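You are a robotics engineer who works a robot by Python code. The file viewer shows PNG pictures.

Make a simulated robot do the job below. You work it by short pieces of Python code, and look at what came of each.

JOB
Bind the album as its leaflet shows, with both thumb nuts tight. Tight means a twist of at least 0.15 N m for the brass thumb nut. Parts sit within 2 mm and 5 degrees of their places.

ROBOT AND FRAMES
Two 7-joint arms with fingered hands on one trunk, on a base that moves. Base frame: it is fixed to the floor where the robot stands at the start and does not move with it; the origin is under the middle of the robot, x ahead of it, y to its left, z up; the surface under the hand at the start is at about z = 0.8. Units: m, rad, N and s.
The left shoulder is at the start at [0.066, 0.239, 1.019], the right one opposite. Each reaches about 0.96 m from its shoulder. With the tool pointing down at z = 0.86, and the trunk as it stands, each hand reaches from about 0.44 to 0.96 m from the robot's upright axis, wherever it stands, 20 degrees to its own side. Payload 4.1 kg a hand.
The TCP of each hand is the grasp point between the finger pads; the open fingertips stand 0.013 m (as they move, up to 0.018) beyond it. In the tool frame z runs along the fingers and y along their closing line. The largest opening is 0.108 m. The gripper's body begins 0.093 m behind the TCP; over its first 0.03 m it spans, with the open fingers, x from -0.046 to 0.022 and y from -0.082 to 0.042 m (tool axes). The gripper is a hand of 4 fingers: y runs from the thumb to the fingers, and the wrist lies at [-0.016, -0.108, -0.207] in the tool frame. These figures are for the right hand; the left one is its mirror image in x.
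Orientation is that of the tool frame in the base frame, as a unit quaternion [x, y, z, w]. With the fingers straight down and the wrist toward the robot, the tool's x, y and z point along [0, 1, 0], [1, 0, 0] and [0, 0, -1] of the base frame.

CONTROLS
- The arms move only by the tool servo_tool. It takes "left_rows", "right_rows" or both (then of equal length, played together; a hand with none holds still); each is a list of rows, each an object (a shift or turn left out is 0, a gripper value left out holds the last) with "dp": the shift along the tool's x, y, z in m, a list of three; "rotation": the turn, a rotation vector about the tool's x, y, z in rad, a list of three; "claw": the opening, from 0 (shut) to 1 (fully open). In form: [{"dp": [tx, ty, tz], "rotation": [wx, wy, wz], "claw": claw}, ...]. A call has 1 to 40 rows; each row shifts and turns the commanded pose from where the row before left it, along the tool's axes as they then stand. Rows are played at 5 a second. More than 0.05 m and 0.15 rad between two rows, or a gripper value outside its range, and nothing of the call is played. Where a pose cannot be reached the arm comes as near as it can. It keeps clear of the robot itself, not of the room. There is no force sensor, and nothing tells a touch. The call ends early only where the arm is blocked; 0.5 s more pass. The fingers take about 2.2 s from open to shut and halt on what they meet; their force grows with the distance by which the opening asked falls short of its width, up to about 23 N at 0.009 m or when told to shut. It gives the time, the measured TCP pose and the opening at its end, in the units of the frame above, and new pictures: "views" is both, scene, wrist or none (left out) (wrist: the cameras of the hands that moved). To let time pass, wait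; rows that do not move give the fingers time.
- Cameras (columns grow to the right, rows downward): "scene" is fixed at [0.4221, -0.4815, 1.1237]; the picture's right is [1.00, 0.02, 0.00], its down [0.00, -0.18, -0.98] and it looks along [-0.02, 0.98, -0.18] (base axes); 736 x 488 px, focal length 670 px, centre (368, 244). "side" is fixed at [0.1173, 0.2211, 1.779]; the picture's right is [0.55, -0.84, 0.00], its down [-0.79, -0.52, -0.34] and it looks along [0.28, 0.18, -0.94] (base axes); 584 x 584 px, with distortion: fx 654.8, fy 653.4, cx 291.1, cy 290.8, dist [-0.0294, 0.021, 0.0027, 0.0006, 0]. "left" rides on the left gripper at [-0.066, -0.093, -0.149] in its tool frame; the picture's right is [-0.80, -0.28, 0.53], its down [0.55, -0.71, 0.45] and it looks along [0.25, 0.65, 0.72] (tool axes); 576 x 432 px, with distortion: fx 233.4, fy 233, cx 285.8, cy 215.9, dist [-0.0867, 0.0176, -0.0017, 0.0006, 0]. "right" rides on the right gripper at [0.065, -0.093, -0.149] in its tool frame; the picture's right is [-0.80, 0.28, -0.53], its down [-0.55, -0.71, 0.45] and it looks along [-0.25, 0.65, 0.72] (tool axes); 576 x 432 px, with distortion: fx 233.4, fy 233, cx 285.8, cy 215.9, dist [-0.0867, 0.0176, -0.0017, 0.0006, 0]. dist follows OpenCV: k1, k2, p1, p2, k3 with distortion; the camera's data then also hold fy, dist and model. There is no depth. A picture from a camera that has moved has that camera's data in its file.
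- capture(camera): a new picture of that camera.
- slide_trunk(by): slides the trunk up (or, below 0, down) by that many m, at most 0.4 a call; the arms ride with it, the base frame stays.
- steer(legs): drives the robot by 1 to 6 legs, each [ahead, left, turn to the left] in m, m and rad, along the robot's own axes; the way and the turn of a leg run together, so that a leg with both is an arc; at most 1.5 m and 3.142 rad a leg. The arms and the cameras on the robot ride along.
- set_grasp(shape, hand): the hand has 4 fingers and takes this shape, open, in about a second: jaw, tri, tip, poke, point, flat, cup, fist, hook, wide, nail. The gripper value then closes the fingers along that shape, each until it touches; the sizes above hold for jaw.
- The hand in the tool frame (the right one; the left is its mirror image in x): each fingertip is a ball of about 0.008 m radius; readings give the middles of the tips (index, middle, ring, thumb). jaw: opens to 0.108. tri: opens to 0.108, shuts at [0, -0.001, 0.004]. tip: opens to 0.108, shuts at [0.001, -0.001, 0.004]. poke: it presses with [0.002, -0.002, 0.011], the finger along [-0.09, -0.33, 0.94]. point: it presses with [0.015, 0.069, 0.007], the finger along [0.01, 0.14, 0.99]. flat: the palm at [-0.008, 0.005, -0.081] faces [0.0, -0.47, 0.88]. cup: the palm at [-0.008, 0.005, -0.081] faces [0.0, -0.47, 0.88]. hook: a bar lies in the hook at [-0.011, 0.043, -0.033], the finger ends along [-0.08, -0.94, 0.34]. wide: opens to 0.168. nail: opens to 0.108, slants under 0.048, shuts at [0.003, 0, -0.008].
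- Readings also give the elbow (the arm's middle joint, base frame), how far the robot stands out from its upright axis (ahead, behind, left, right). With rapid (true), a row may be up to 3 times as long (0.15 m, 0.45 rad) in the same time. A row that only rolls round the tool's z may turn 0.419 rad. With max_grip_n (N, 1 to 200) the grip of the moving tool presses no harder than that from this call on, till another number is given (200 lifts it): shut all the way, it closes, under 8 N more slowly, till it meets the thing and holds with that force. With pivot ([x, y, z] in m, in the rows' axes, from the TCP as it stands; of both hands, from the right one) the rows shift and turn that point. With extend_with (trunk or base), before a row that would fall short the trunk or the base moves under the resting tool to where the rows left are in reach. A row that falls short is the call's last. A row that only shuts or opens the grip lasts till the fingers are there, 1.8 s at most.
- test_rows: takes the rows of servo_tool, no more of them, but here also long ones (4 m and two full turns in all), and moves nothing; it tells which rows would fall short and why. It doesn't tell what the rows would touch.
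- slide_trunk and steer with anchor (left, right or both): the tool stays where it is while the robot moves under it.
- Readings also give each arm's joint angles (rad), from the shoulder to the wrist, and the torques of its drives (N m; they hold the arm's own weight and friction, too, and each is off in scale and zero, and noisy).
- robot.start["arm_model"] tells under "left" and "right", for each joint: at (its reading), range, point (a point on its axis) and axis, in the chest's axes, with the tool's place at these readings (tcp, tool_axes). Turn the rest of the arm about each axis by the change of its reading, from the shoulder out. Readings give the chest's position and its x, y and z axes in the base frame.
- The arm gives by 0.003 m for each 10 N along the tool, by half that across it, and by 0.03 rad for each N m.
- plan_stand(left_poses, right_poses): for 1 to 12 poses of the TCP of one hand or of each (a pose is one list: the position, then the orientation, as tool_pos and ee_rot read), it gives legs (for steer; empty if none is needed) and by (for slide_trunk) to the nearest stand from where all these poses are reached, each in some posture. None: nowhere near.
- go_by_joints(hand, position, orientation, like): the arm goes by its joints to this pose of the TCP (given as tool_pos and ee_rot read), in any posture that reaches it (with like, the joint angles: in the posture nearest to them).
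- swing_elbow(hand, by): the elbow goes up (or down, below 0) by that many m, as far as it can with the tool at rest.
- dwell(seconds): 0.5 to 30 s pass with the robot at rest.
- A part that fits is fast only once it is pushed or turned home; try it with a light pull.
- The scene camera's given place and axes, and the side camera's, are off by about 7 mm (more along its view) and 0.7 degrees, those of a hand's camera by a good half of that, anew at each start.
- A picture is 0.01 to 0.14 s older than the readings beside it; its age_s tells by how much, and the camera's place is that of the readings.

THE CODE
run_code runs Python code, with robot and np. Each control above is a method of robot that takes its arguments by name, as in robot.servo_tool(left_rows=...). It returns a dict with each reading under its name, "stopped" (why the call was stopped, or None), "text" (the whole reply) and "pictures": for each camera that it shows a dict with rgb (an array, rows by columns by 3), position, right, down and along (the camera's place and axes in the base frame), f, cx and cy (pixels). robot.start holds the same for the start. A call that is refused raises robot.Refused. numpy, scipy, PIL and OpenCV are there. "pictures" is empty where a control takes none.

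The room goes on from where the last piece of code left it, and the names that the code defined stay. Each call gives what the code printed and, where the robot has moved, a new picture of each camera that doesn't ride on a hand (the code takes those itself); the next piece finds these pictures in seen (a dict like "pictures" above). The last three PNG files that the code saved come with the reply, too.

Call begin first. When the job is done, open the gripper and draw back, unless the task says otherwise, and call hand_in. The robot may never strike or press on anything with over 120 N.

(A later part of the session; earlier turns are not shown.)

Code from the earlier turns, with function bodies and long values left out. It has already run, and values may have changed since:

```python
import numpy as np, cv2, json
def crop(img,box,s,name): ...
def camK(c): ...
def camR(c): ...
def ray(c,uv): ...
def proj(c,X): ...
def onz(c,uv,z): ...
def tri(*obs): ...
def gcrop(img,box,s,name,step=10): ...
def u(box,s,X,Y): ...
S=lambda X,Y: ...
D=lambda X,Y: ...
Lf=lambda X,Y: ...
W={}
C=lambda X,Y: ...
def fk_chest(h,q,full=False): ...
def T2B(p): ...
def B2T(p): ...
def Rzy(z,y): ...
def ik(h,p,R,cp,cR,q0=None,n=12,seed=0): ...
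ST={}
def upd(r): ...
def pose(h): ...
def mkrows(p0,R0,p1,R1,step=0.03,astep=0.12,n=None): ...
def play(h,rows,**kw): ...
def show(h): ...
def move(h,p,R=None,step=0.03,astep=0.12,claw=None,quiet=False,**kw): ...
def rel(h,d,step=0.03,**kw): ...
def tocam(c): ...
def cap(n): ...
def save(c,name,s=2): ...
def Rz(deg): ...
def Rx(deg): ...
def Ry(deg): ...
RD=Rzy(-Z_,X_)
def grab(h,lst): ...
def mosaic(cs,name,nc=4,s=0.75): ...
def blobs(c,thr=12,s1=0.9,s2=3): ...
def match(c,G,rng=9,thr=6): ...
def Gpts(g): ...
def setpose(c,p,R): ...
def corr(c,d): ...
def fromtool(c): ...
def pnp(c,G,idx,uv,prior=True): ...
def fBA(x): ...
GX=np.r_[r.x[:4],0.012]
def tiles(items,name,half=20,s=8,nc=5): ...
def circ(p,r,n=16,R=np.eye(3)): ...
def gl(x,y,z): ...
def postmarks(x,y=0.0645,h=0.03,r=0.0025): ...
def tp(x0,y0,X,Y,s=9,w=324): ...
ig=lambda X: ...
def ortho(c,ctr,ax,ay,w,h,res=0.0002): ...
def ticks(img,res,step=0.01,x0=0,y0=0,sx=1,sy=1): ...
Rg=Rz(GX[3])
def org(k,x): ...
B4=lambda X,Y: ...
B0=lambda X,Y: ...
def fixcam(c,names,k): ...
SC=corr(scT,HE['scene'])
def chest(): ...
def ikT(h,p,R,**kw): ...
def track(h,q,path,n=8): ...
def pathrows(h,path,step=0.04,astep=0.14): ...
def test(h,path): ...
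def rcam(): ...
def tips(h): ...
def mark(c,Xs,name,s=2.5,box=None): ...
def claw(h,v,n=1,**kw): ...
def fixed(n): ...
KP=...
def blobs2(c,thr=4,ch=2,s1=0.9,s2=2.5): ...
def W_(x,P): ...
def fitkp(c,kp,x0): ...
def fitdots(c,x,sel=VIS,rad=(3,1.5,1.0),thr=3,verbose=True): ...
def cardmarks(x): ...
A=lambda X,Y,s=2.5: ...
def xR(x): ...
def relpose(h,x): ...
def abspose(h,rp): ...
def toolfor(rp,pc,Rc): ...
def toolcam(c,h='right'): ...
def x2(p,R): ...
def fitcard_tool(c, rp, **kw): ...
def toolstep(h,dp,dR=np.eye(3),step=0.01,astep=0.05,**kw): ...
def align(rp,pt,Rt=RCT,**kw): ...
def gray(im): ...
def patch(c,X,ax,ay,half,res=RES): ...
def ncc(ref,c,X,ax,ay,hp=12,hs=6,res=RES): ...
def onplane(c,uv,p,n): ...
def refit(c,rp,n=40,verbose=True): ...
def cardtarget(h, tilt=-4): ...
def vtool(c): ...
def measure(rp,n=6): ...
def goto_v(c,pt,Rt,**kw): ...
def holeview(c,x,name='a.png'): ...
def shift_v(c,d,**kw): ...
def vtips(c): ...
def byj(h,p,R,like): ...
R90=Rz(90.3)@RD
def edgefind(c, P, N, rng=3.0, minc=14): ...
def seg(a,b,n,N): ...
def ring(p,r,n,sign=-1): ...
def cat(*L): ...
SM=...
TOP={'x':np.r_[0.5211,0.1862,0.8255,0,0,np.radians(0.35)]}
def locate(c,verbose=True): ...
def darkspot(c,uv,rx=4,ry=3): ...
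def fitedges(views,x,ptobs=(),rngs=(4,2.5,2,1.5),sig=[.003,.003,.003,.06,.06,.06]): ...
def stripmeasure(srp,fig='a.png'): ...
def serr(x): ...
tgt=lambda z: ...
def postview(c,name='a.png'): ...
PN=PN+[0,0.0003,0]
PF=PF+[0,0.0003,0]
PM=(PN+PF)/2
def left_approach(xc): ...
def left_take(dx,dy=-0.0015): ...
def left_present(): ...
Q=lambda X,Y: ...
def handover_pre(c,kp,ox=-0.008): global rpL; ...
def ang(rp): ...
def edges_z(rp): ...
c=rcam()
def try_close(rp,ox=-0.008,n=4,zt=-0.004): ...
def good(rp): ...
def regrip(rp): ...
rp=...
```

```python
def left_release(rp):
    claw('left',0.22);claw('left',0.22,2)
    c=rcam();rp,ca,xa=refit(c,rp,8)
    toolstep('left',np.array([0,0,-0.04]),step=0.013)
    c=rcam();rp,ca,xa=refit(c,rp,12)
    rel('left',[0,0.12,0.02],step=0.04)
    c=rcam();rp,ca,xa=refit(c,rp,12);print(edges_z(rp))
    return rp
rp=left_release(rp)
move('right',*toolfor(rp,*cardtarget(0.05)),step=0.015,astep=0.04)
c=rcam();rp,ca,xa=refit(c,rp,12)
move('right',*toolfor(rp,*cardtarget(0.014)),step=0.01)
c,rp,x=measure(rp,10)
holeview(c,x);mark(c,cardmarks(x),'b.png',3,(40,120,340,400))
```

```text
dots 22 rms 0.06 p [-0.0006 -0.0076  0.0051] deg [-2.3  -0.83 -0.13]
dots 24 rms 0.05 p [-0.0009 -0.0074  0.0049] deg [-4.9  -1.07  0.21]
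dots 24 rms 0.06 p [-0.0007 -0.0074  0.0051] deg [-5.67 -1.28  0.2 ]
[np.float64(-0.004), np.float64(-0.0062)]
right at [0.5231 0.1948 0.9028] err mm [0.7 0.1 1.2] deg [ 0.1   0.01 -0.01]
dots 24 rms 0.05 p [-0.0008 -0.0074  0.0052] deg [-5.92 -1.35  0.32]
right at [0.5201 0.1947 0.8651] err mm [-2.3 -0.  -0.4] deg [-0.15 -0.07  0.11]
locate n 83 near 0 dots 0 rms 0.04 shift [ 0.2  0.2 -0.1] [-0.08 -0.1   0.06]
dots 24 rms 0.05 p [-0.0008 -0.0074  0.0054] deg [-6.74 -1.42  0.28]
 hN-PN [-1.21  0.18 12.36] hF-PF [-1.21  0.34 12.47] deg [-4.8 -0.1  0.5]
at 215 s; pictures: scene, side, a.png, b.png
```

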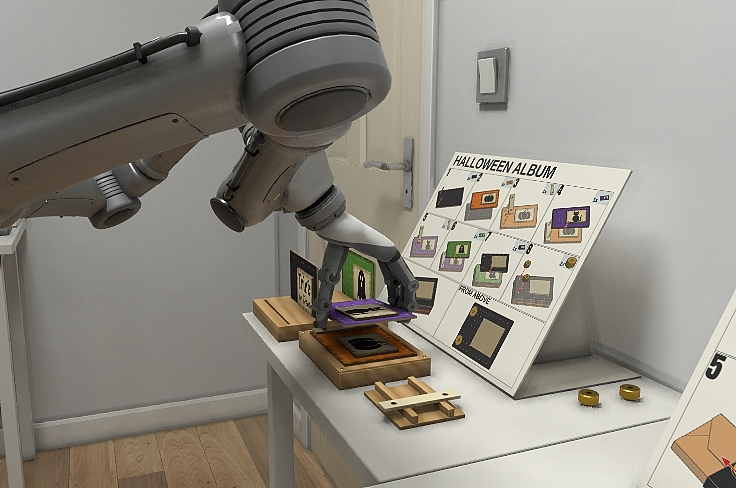

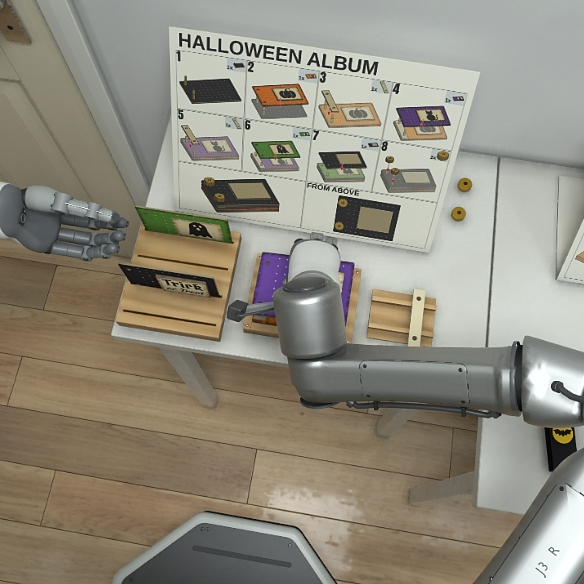

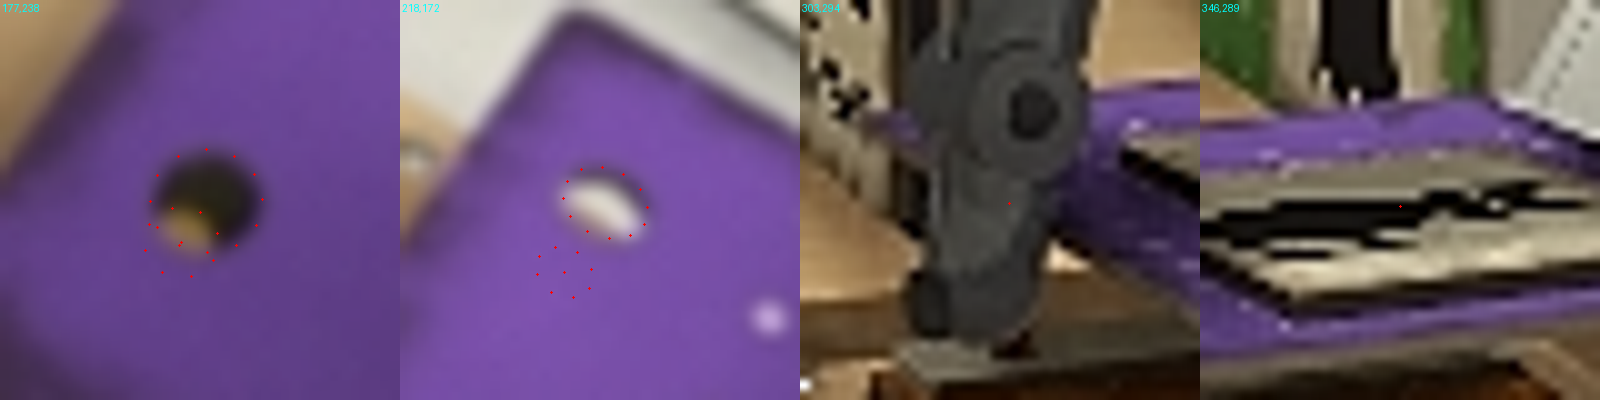

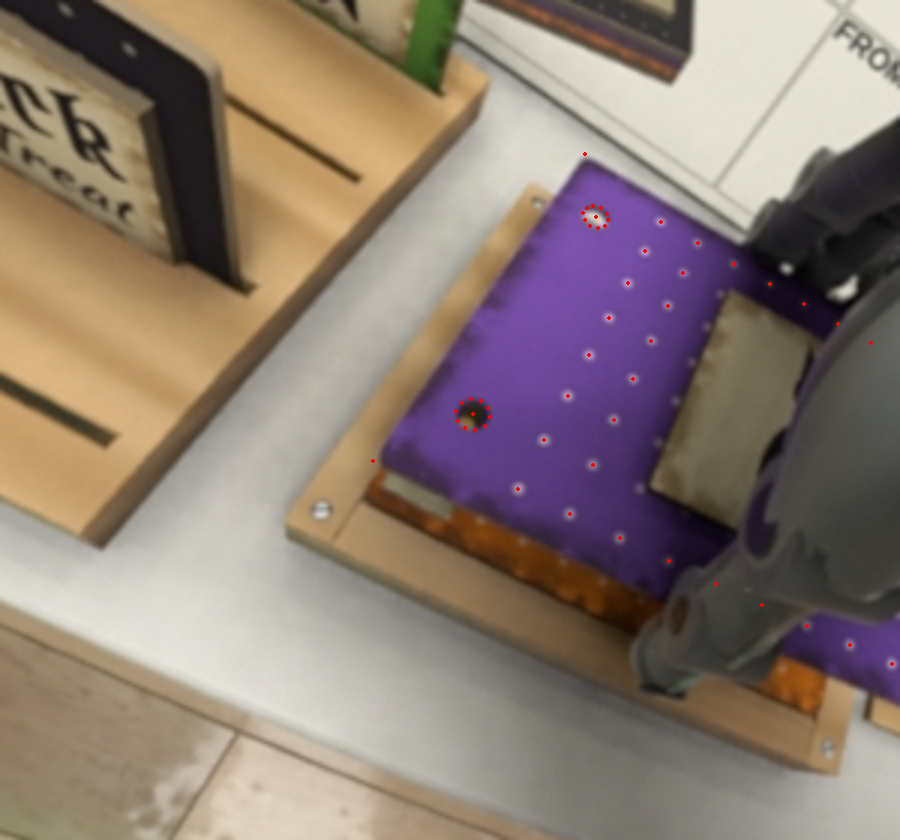

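```python
def cerr(x): return max(np.linalg.norm((W_(x,KP['hN'])[0]-PN)[:2]),np.linalg.norm((W_(x,KP['hF'])[0]-PF)[:2]))
def thread(c,rp,h=0.0045):
    for i in range(5):
        goto_v(c,*toolfor(rp,*cardtarget(h,-4.5)))
        c,rp,x=measure(rp)
        if cerr(x)<0.0006:break
    holeview(c,x,'a.png')
    if cerr(x)<0.0006:
        e=W_(x,[0,0.064,0])[0]-PM
        shift_v(c,[-e[0]*.6,-e[1]*.6,-e[2]-0.002],step=0.0015)
        c,rp,x=measure(rp,12);holeview(c,x,'b.png')
    return c,rp,x
c,rp,x=thread(c,rp)
```

```text
locate n 77 near 0 dots 0 rms 0.04 shift [ 1.3 -0.4 -0.1] [-0.11 -0.06  0.04]
dots 24 rms 0.05 p [-0.0009 -0.0075  0.0056] deg [-7.02 -1.22  0.14]
 hN-PN [ 1.14 -0.65  5.28] hF-PF [ 1.14 -1.18  4.67] deg [-4.7  0.6 -0.1]
locate n 77 near 0 dots 0 rms 0.04 shift [0.9 0.1 0.2] [ 0.   -0.05  0.04]
dots 24 rms 0.05 p [-0.0008 -0.0074  0.006 ] deg [-6.9  -0.8   0.28]
 hN-PN [-1.01 -0.05  5.54] hF-PF [-1.01  0.12  5.18] deg [-4.2  0.3  0.5]
locate n 77 near 0 dots 0 rms 0.04 shift [0.8 0.4 1.3] [ 0.03 -0.09 -0.07]
dots 24 rms 0.05 p [-0.0009 -0.0075  0.0053] deg [-7.51 -1.73  0.31]
 hN-PN [ 0.28 -0.41  2.97] hF-PF [ 0.26 -0.16  4.15] deg [-5.1 -1.1  0.5]
locate n 75 near 0 dots 0 rms 0.04 shift [ 0.5 -0.6  0.6] [-0.02 -0.11  0.04]
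dots 24 rms 0.05 p [-0.0008 -0.0075  0.0055] deg [-8.2  -1.68  0.4 ]
 hN-PN [ 0.08  0.6  -3.83] hF-PF [ 0.07  0.93 -2.75] deg [-5.8 -1.   0.6]
at 219 s; pictures: scene, side, a.png, b.png
```

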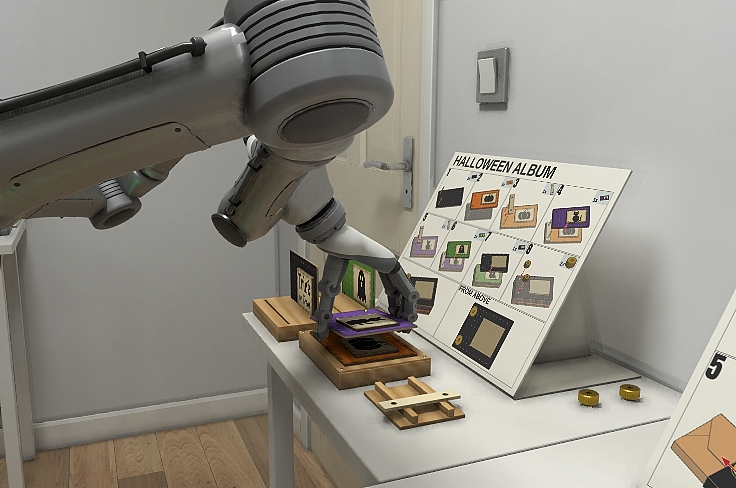

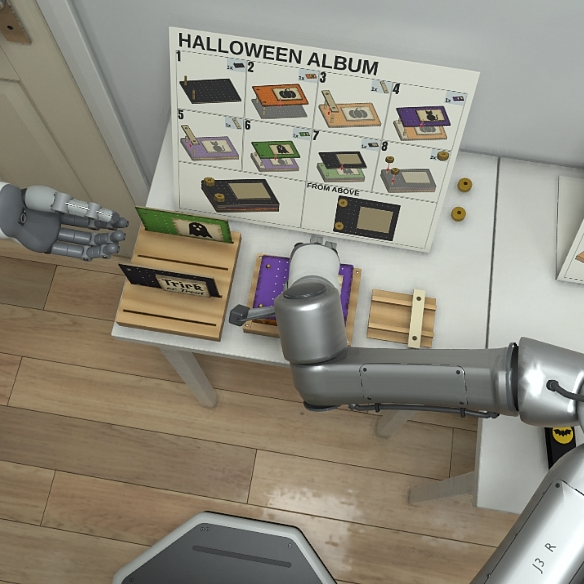

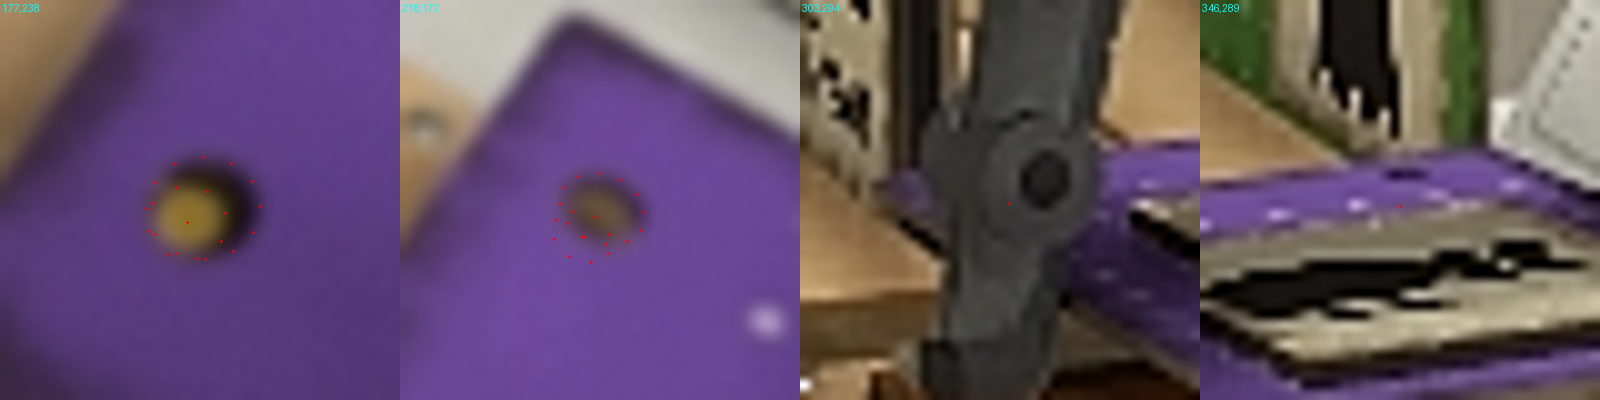

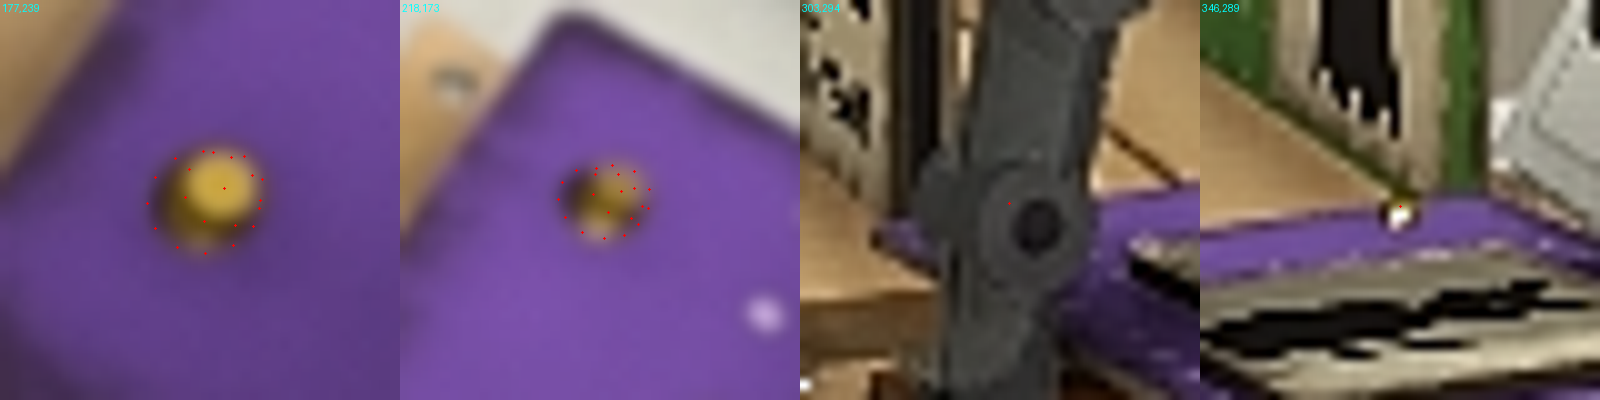

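```python
def lay(c,rp,x,ztip=0.8345,zt=0.831):
    vt=vtips(c);dz=vt[:,2].min()-ztip;e=W_(x,[0,0.064,0])[0]-PM
    dz=min(dz,e[2]+0.852-zt-0.0015);print(vt[:,2],dz)
    shift_v(c,[-e[0],-e[1],-dz],step=0.002)
    c,rp,x=measure(rp,12)
    claw('right',1.0);claw('right',1.0,4)
    rel('right',[0,0,0.06],step=0.012)
    move('right',[0.52,0.15,0.92],RD)
    c=locate(rcam());x=fitdots(c,x2(GX[:3]+[0,0,zt-0.823],Rg));mark(c,cardmarks(x),'b.png',4,(40,120,340,400))
    print('offset mm',((x[:3]-GX[:3])*1e3).round(1))
    mark(fixed('scene'),[PN,PF],'c.png',7,(285,290,440,400))
    return c,x
c,x=lay(c,rp,x)
```

```text
[0.8463 0.8452 0.8483 0.847 ] 0.010696069397100105
locate n 71 near 2 dots 0 rms 0.05 shift [ 0.2 -0.5  1.6] [-0.19 -0.2   0.06]
dots 24 rms 0.05 p [-0.0009 -0.0073  0.0061] deg [-8.01 -1.34  0.28]
 hN-PN [ -0.59  -1.14 -12.91] hF-PF [ -0.6   -0.9  -12.23] deg [-5.6 -0.6  0.5]
right at [0.5192 0.1501 0.9188] err mm [-0.8  0.1 -1.2] deg [ 0.1   0.06 -0.17]
locate n 106 near 1 dots 0 rms 0.03 shift [-0.5 -1.4 -0.3] [ 0.07 -0.06  0.09]
dots 30 rms 0.06 p [0.5206 0.1863 0.832 ] deg [ 0.05 -0.26 -0.31]
offset mm [-1.3 -0.4  9. ]
at 225 s; pictures: scene, side, b.png, c.png
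```

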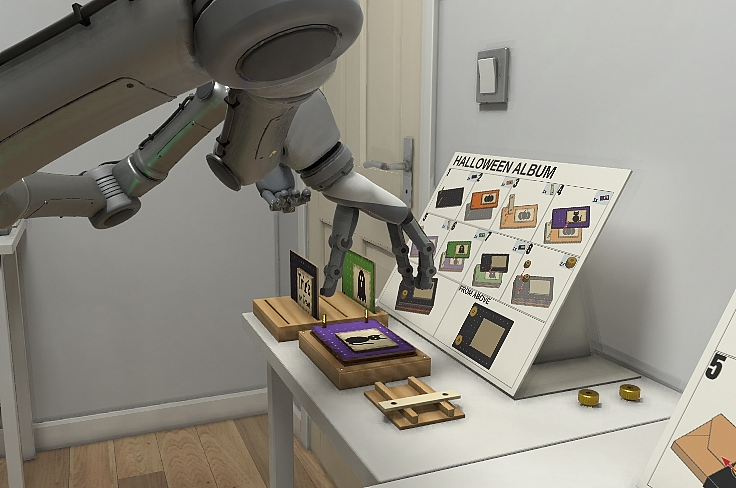

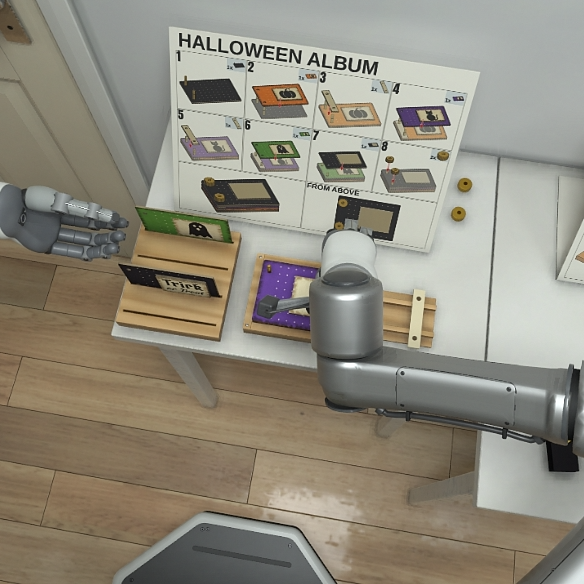

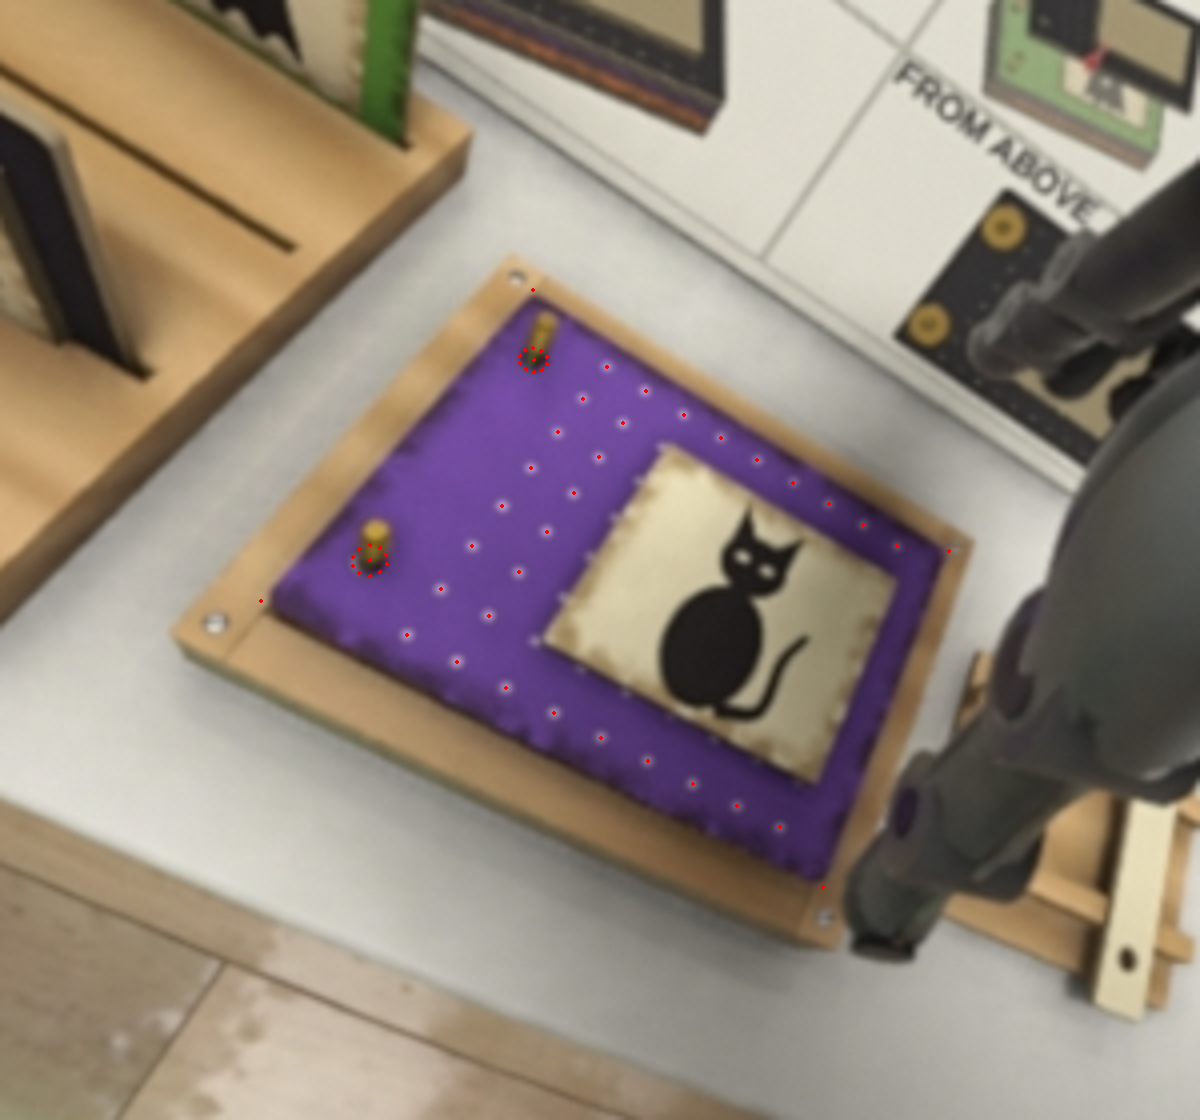

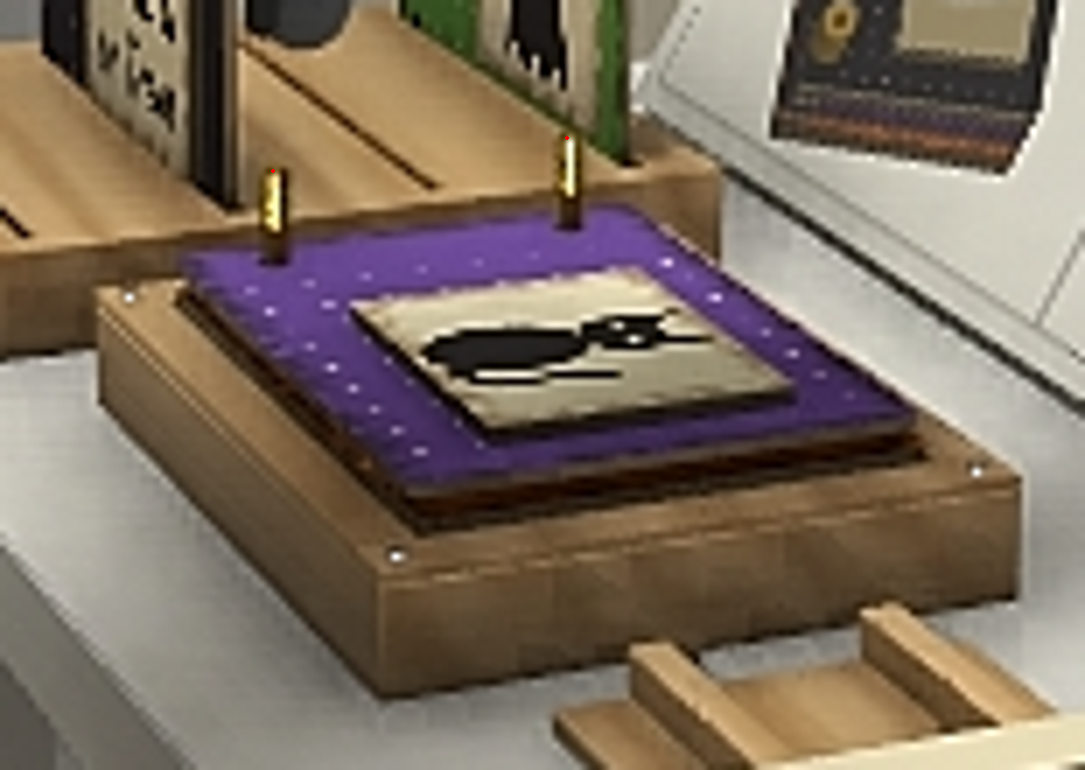

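```python
def cardnow(x):
    c=locate(rcam(),False);x=fitdots(c,x,verbose=False)
    print('card offset mm',((x[:3]-GX[:3])*1e3).round(1),'yaw',round(np.degrees(x[5])-GX[3],2),'thumb',vtips(c)[3]);return c,x
Rn=Rg@Ry(-3.5)@RD
move('right',[0.522,0.178,0.86],Rn,step=0.02)
c,x=cardnow(x)
th=np.array(ST['right_fingertips'][3])
goto_v(c,np.array([0.461,0.170,0.8335])-Rn@th,Rn,step=0.007)
c,x=cardnow(x)
for i in range(7):
    shift_v(c,[0.0007,0,0]);c,x=cardnow(x)
    if x[0]-GX[0]>-0.0006:break
shift_v(c,[-0.002,0,0]);rel('right',[0,0,0.06],step=0.012)
c,x=cardnow(x)
```

```text
right at [0.5226 0.1785 0.8602] err mm [0.6 0.5 0.2] deg [-0.31  0.16  0.25]
card offset mm [-1.1 -0.3  9. ] yaw -0.61 thumb [0.4625 0.1702 0.8549]
card offset mm [-1.  -0.3  9. ] yaw -0.64 thumb [0.4608 0.1711 0.8332]
card offset mm [-1.1 -0.4  9.1] yaw -0.62 thumb [0.4612 0.171  0.8334]
card offset mm [-1.1 -0.3  9.2] yaw -0.66 thumb [0.4618 0.1711 0.8338]
card offset mm [-0.8 -0.2  9.2] yaw -0.46 thumb [0.4629 0.1709 0.8336]
card offset mm [ 0.1 -0.2  9.1] yaw -0.09 thumb [0.4637 0.1707 0.8332]
card offset mm [ 0.  -0.2  9.1] yaw -0.1 thumb [0.4604 0.1709 0.8933]
at 232 s; pictures: scene, side
```

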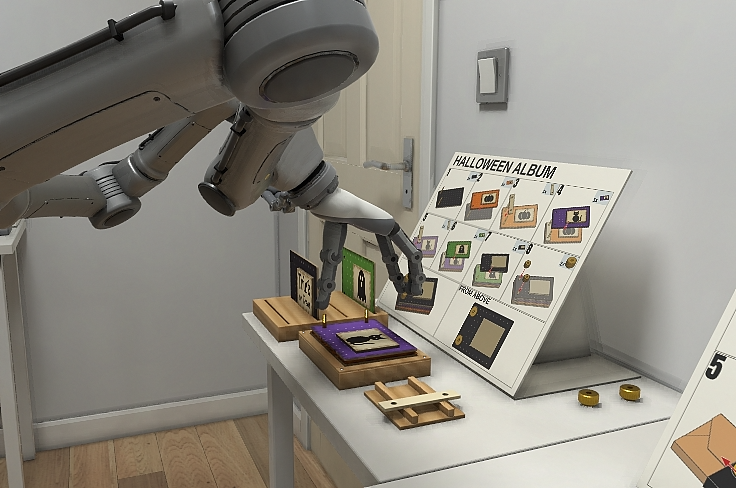

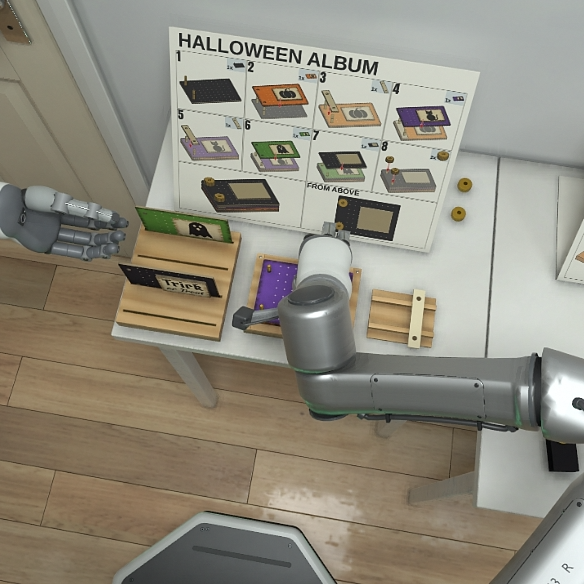

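```python
xp=x.copy();xp[3:5]=0;xp[2]=0.8319;TOP['x']=xp
move('right',[0.52,0.10,0.92],Rz(40)@RD)
upd(robot.set_grasp(shape='tri',hand='right'))
move('right',[0.5212,0.0167,0.88],R90,claw=0.27);show('right')
move('right',[0.5212,0.0167,0.85],R90,step=0.015)
c=locate(rcam());goto_v(c,np.array([0.5212,0.0167,0.832]),R90)
c=locate(rcam());print(vtool(c)[0],pose('right')[0],vtips(c))
mark(c,np.vstack([vtips(c),W['s2N'],W['s2F']]),'a.png',4,(170,150,400,380))
s=fixed('scene');mark(s,vtips(c),'b.png',7,(350,330,480,440))
```

```text
right at [0.5209 0.0989 0.9198] err mm [ 0.9 -1.1 -0.2] deg [ 0.25 -0.05  0.12]
right at [0.5211 0.0165 0.8802] err mm [-0.1 -0.2  0.2] deg [ 0.07  0.34 -0.17]
right p [0.5211 0.0165 0.8802] y [-0.002  1.     0.001] z [-0.006  0.001 -1.   ] open 0.029 q [1.606, 1.306, -1.459, 1.81, 2.33, -1.044, -0.915]
right at [0.5217 0.0173 0.8509] err mm [0.5 0.6 0.9] deg [-0.25 -0.07  0.3 ]
locate n 63 near 0 dots 15 rms 0.06 shift [2.2 0.9 0.5] [-0.06 -0.14  0.13]
locate n 76 near 0 dots 16 rms 0.08 shift [ 1.6 -0.1 -0.2] [ 0.03 -0.08  0.06]
[0.5207 0.0177 0.8301] [0.5198 0.0176 0.8304] [[ 0.5114  0.0391  0.8259]
 [ 0.5301  0.0397  0.8254]
 [ 0.5479  0.0086  0.8901]
 [ 0.5217 -0.0055  0.8275]]
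at 239 s; pictures: scene, side, a.png, b.png
```

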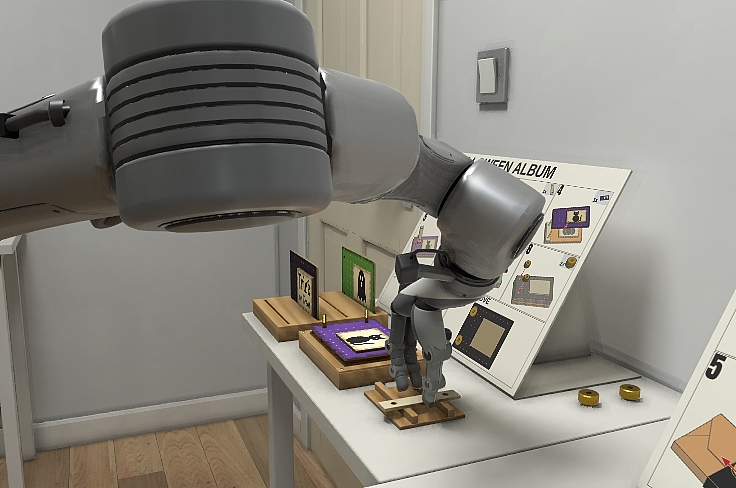

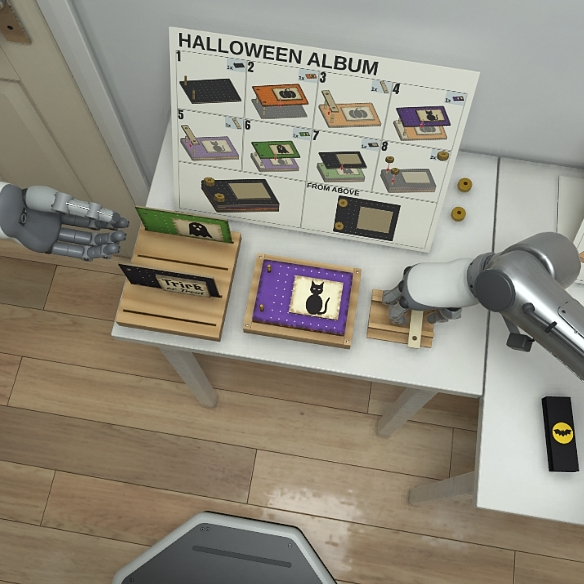

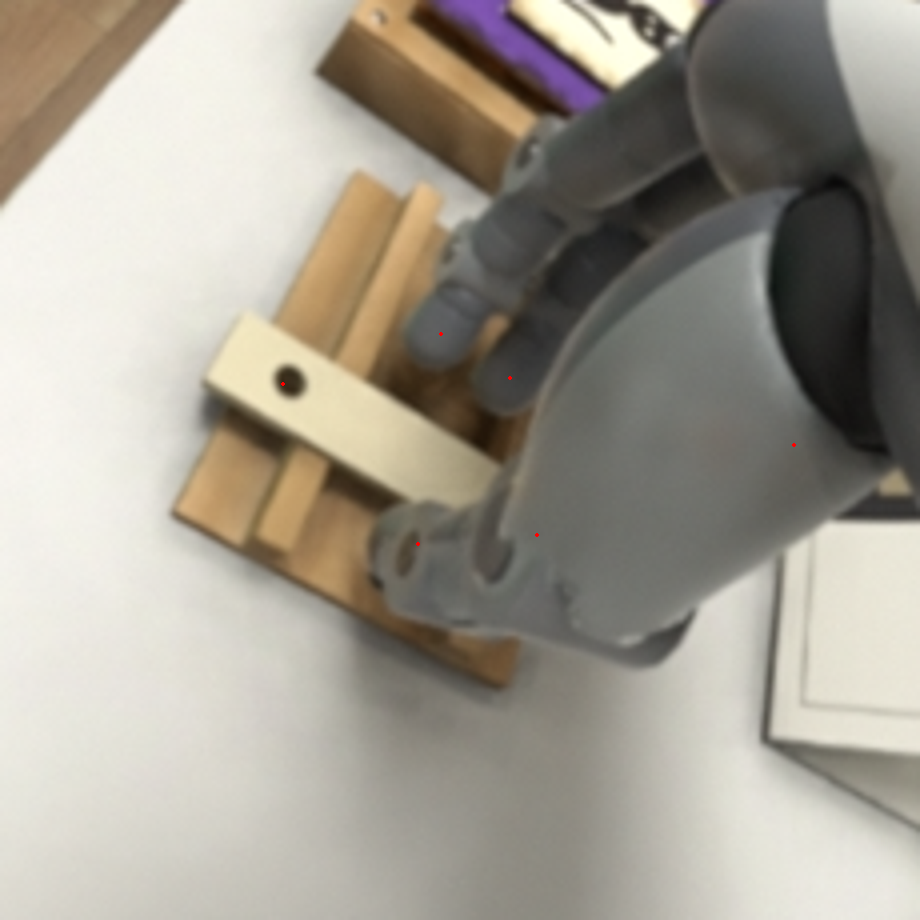

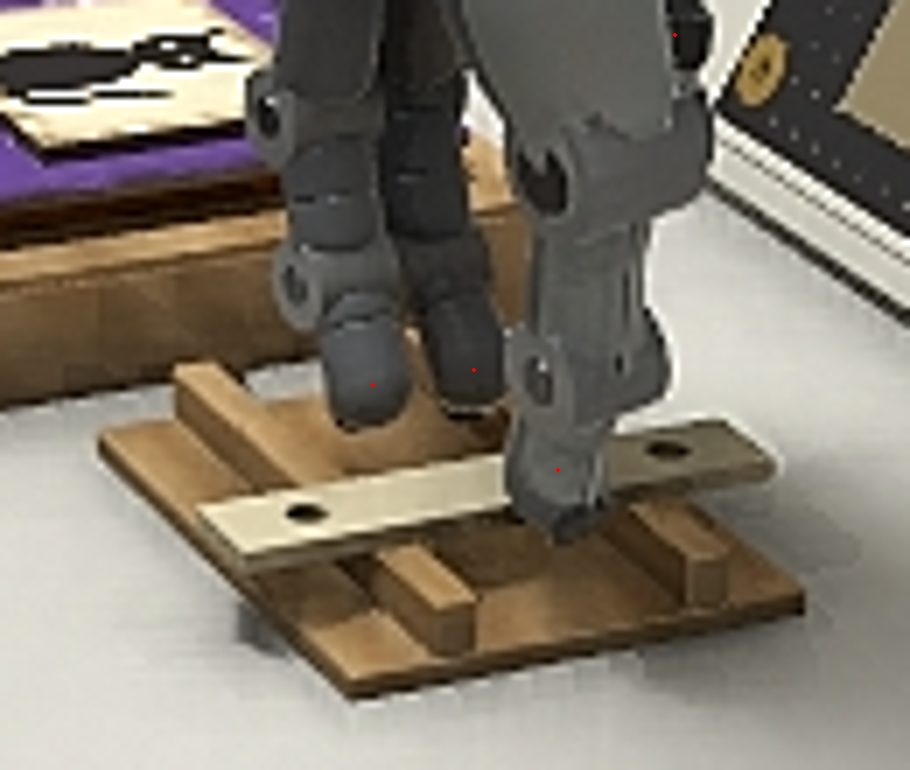

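```python
goto_v(c,np.array([0.5215,0.0171,0.8175]),R90,step=0.005)
c=locate(rcam());print(vtool(c)[0],pose('right')[0])
claw('right',0.0,max_grip_n=10);claw('right',0.0,2);print(ST['right_opening'],ST['right_fingertips'])
rel('right',[0,0,0.024],step=0.006)
print(ST['right_opening']);mark(fixed('scene'),[PN],'b.png',5,(350,330,480,440))
if ST['right_opening']>0.008:
    srp=(np.array([0.0005,-0.0005,0.0025]),R90.T@Rg)
    rel('right',[0,0,0.05],step=0.015)
    move('right',[0.5215,0.2506,0.89],R90,step=0.02)
    move('right',*toolfor(srp,PM+[0,0,0.016],Rg),step=0.01)
    c,srp,x=stripmeasure(srp);c,srp,x=stripmeasure(srp);print(srp[0])
```

```text
locate n 76 near 0 dots 17 rms 0.08 shift [1.3 1.  0.6] [-0.   -0.14  0.02]
[0.5216 0.0174 0.8186] [0.5208 0.0178 0.8186]
0.0131 [[0.0093, 0.0144, 0.0041], [-0.0092, 0.0144, 0.0041], [-0.0273, -0.0056, -0.0702], [-0.0005, -0.0161, 0.0027]]
0.0129
right at [0.5196 0.2514 0.8881] err mm [-1.9  0.8 -1.9] deg [-0.27  0.41  0.41]
right at [0.5202 0.2525 0.8724] err mm [-1.8  1.   1.9] deg [-0.16 -0.2  -0.17]
locate n 40 near 0 dots 29 rms 0.05 shift [ 1.5  0.1 -0.6] [ 0.02 -0.09 -0.02]
edges [60, 44] med 0.71 p [0.5213 0.25   0.8704] deg [-2.6 -4.1 -3.7] [array([-4.3, -0.9]), array([4.7, 0.2])]
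 hN-PN [-0.01  1.24 16.08] hF-PF [-0.3  -3.11 20.72]
locate n 40 near 0 dots 29 rms 0.05 shift [ 1.5  0.1 -0.6] [ 0.02 -0.09 -0.02]
edges [60, 44] med 0.7 p [0.5213 0.25   0.8704] deg [-2.6 -4.1 -3.7] [array([-4.3, -0.9]), array([4.6, 0.2])]
 hN-PN [-0.01  1.27 16.05] hF-PF [-0.31 -3.16 20.74]
[-0.     -0.0017  0.0006]
at 249 s; pictures: scene, side, b.png, a.png
```

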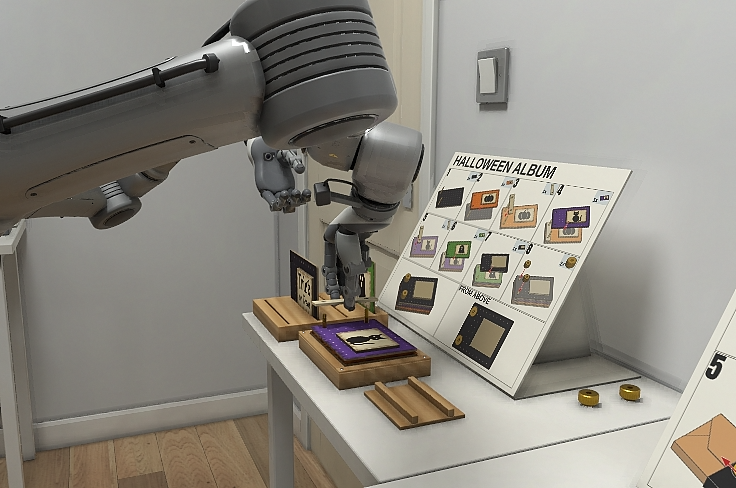

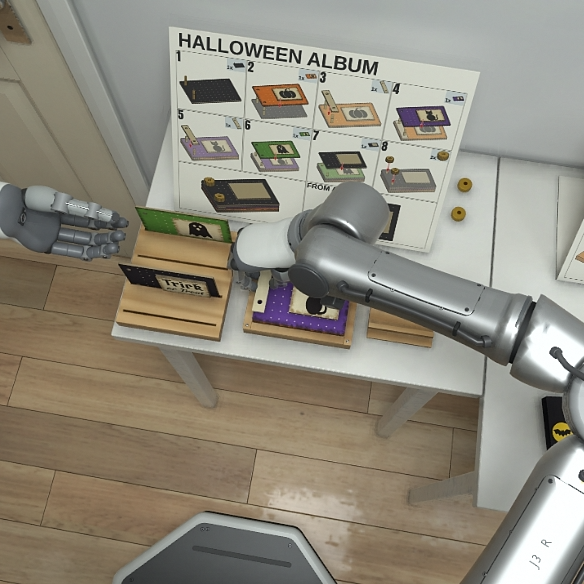

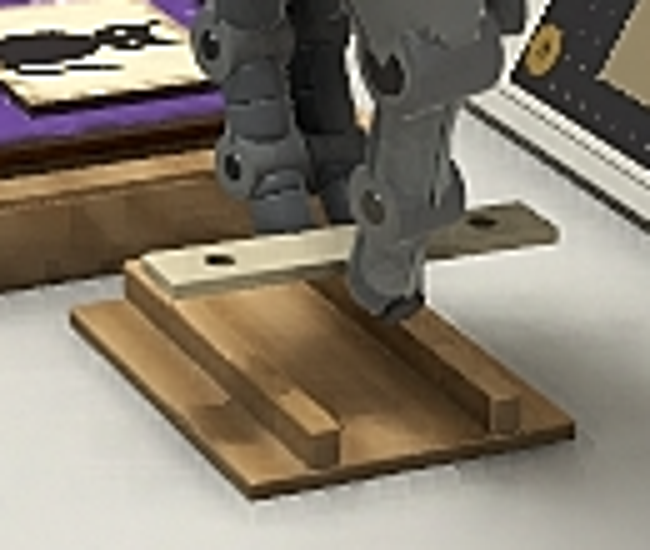

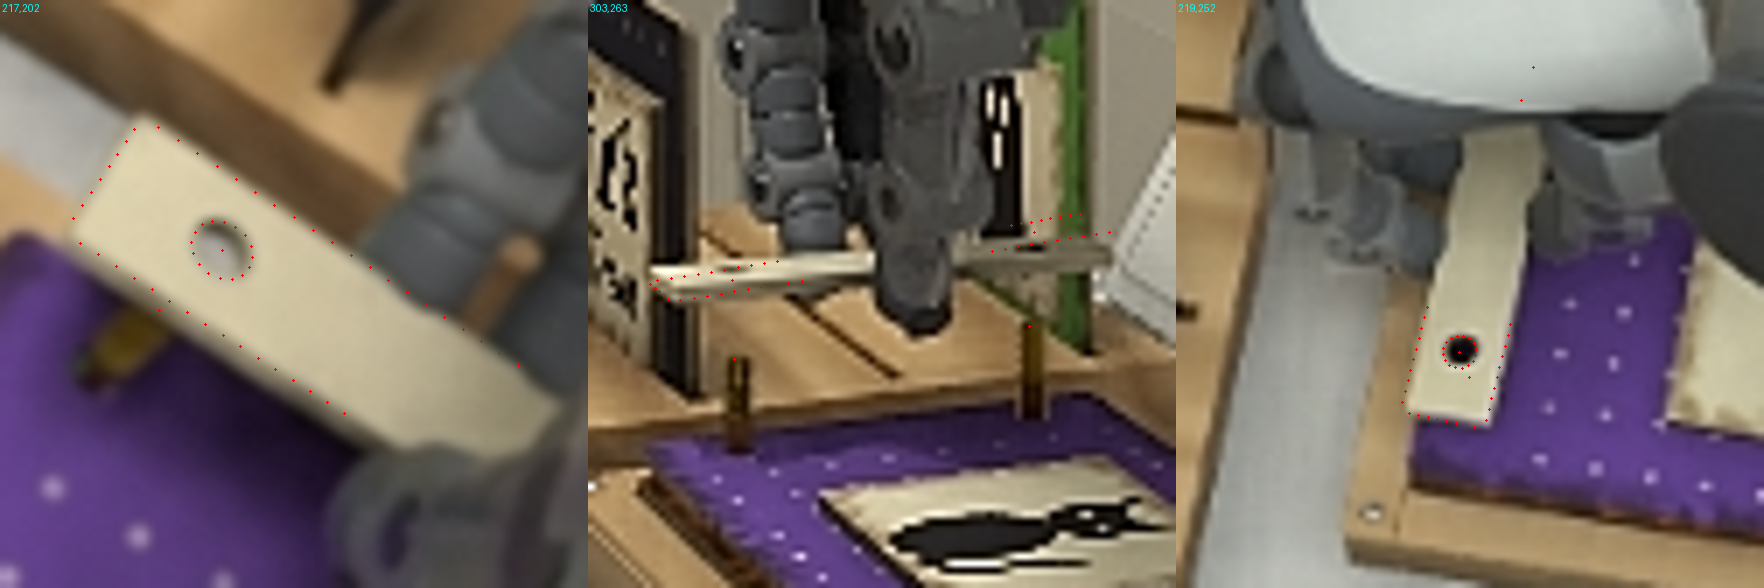

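```python
def stripmeasure(srp,fig='a.png',man=None,auto=True):
    c=locate(rcam());p,R=vtool(c);x=x2(p+R@srp[0],R@srp[1]);s=fixed('scene');d=fixed('side')
    qs=([-0.032,0,0],[0.032,0,0])
    if man is not None: po=[(s,q,np.array(m)) for q,m in zip(qs,man)]
    elif auto:
        po=[(s,q,darkspot(s,proj(s,W_(x,q))[0],2,1)) for q in qs];po=[o for o in po if np.linalg.norm(o[2]-proj(s,W_(x,o[1]))[0])<1.8]
    else: po=[]
    x=fitedges([(c,SM['right'],1),(d,SM['side'],0.4)],x,po,sig=[.003,.003,.003,.2,.06,.06] if man else [.001,.001,.001,.03,.01,.02])
    print(' hN-PN',((W_(x,[-0.032,0,0])[0]-PN)*1e3).round(2),'hF-PF',((W_(x,[0.032,0,0])[0]-PF)*1e3).round(2))
    it=[(k,proj(k,W_(x,q))[0],proj(k,np.vstack([W_(x,SM[n][0]),W_(x,[[0.032,0,0],[-0.032,0,0]]),PN,PF]))) for k,n,q in((c,'right',[-0.022,0,0]),(s,'scene',[0,0,-0.008]),(d,'side',[-0.02,0,0]))]
    tiles(it,fig,half=42,s=7,nc=3)
    return c,(R.T@(x[:3]-p),R.T@xR(x)),x
srp=(np.array([0.0005,-0.0005,0.0025]),R90.T@Rg@Rx(-8))
c,srp,x=stripmeasure(srp,man=[(323.2,300.8),(365.6,297.2)])
gcrop(fixed('scene')['rgb'],(305,285,385,330),16,'b.png',5)
```

```text
locate n 40 near 0 dots 29 rms 0.05 shift [ 1.5  0.1 -0.6] [ 0.02 -0.09 -0.02]
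edges [60, 44] med 0.47 p [0.5211 0.2501 0.8702] deg [-3.   0.2 -1.2] [array([-0. ,  0.5]), array([0.3, 0.1])]
 hN-PN [-0.35 -0.01 18.25] hF-PF [-0.36 -1.72 18.07]
at 249 s; pictures: a.png, b.png
```

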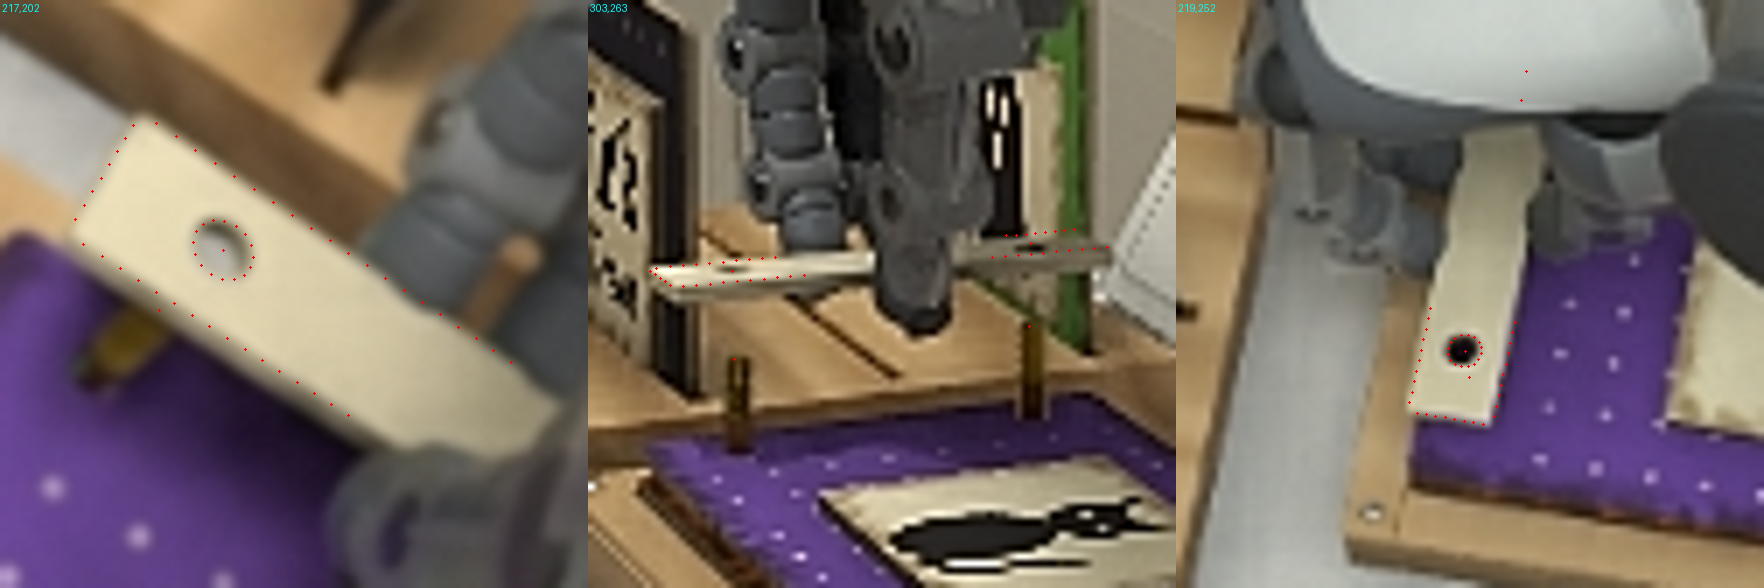

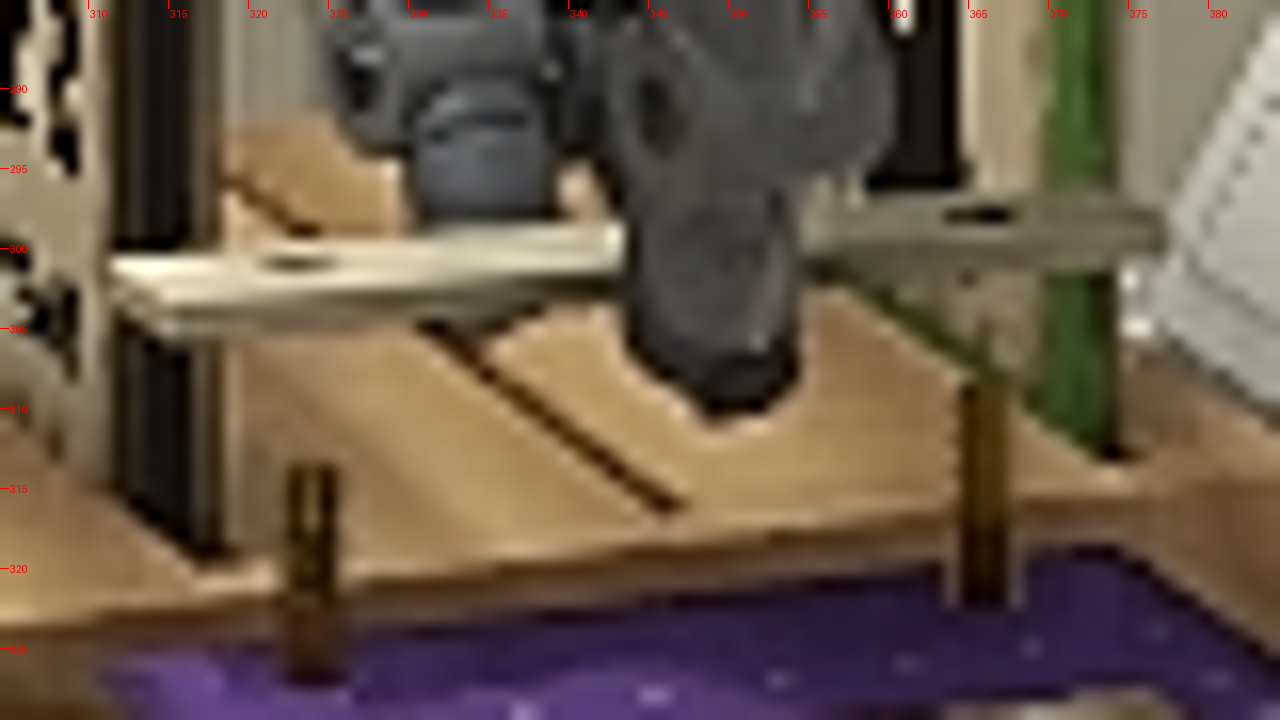

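```python
c,srp,x=stripmeasure(srp,man=[(323.0,301.0),(365.7,297.9)])
goto_v(c,*toolfor(srp,PM+[0,0,0.0065],Rg@Rx(1.0)))
c,srp,x=stripmeasure(srp)
gcrop(fixed('scene')['rgb'],(305,290,385,335),16,'b.png',5)
print(proj(SC,[PN,PF]))
```

```text
locate n 40 near 0 dots 29 rms 0.05 shift [ 1.5  0.1 -0.6] [ 0.02 -0.09 -0.02]
edges [60, 44] med 0.34 p [0.5211 0.2505 0.8695] deg [-2.9  0.9 -0.8] [array([0.1, 0.4]), array([0.1, 0.1])]
 hN-PN [-0.32  0.18 17.99] hF-PF [-0.33 -1.16 17.  ]
locate n 37 near 0 dots 28 rms 0.05 shift [ 0.8 -0.2  0.1] [ 0.12 -0.01 -0.07]
edges [60, 44] med 0.31 p [0.5216 0.2492 0.8584] deg [ 2.7 -0.7 -0.8] [array([-0.2,  0.1]), array([-0.1,  0.1])]
 hN-PN [ 0.14 -1.09  5.97] hF-PF [ 0.13 -2.38  6.73]
[[323.4404 313.8689]
 [365.5632 309.1773]]
at 250 s; pictures: scene, side, a.png, b.png
```

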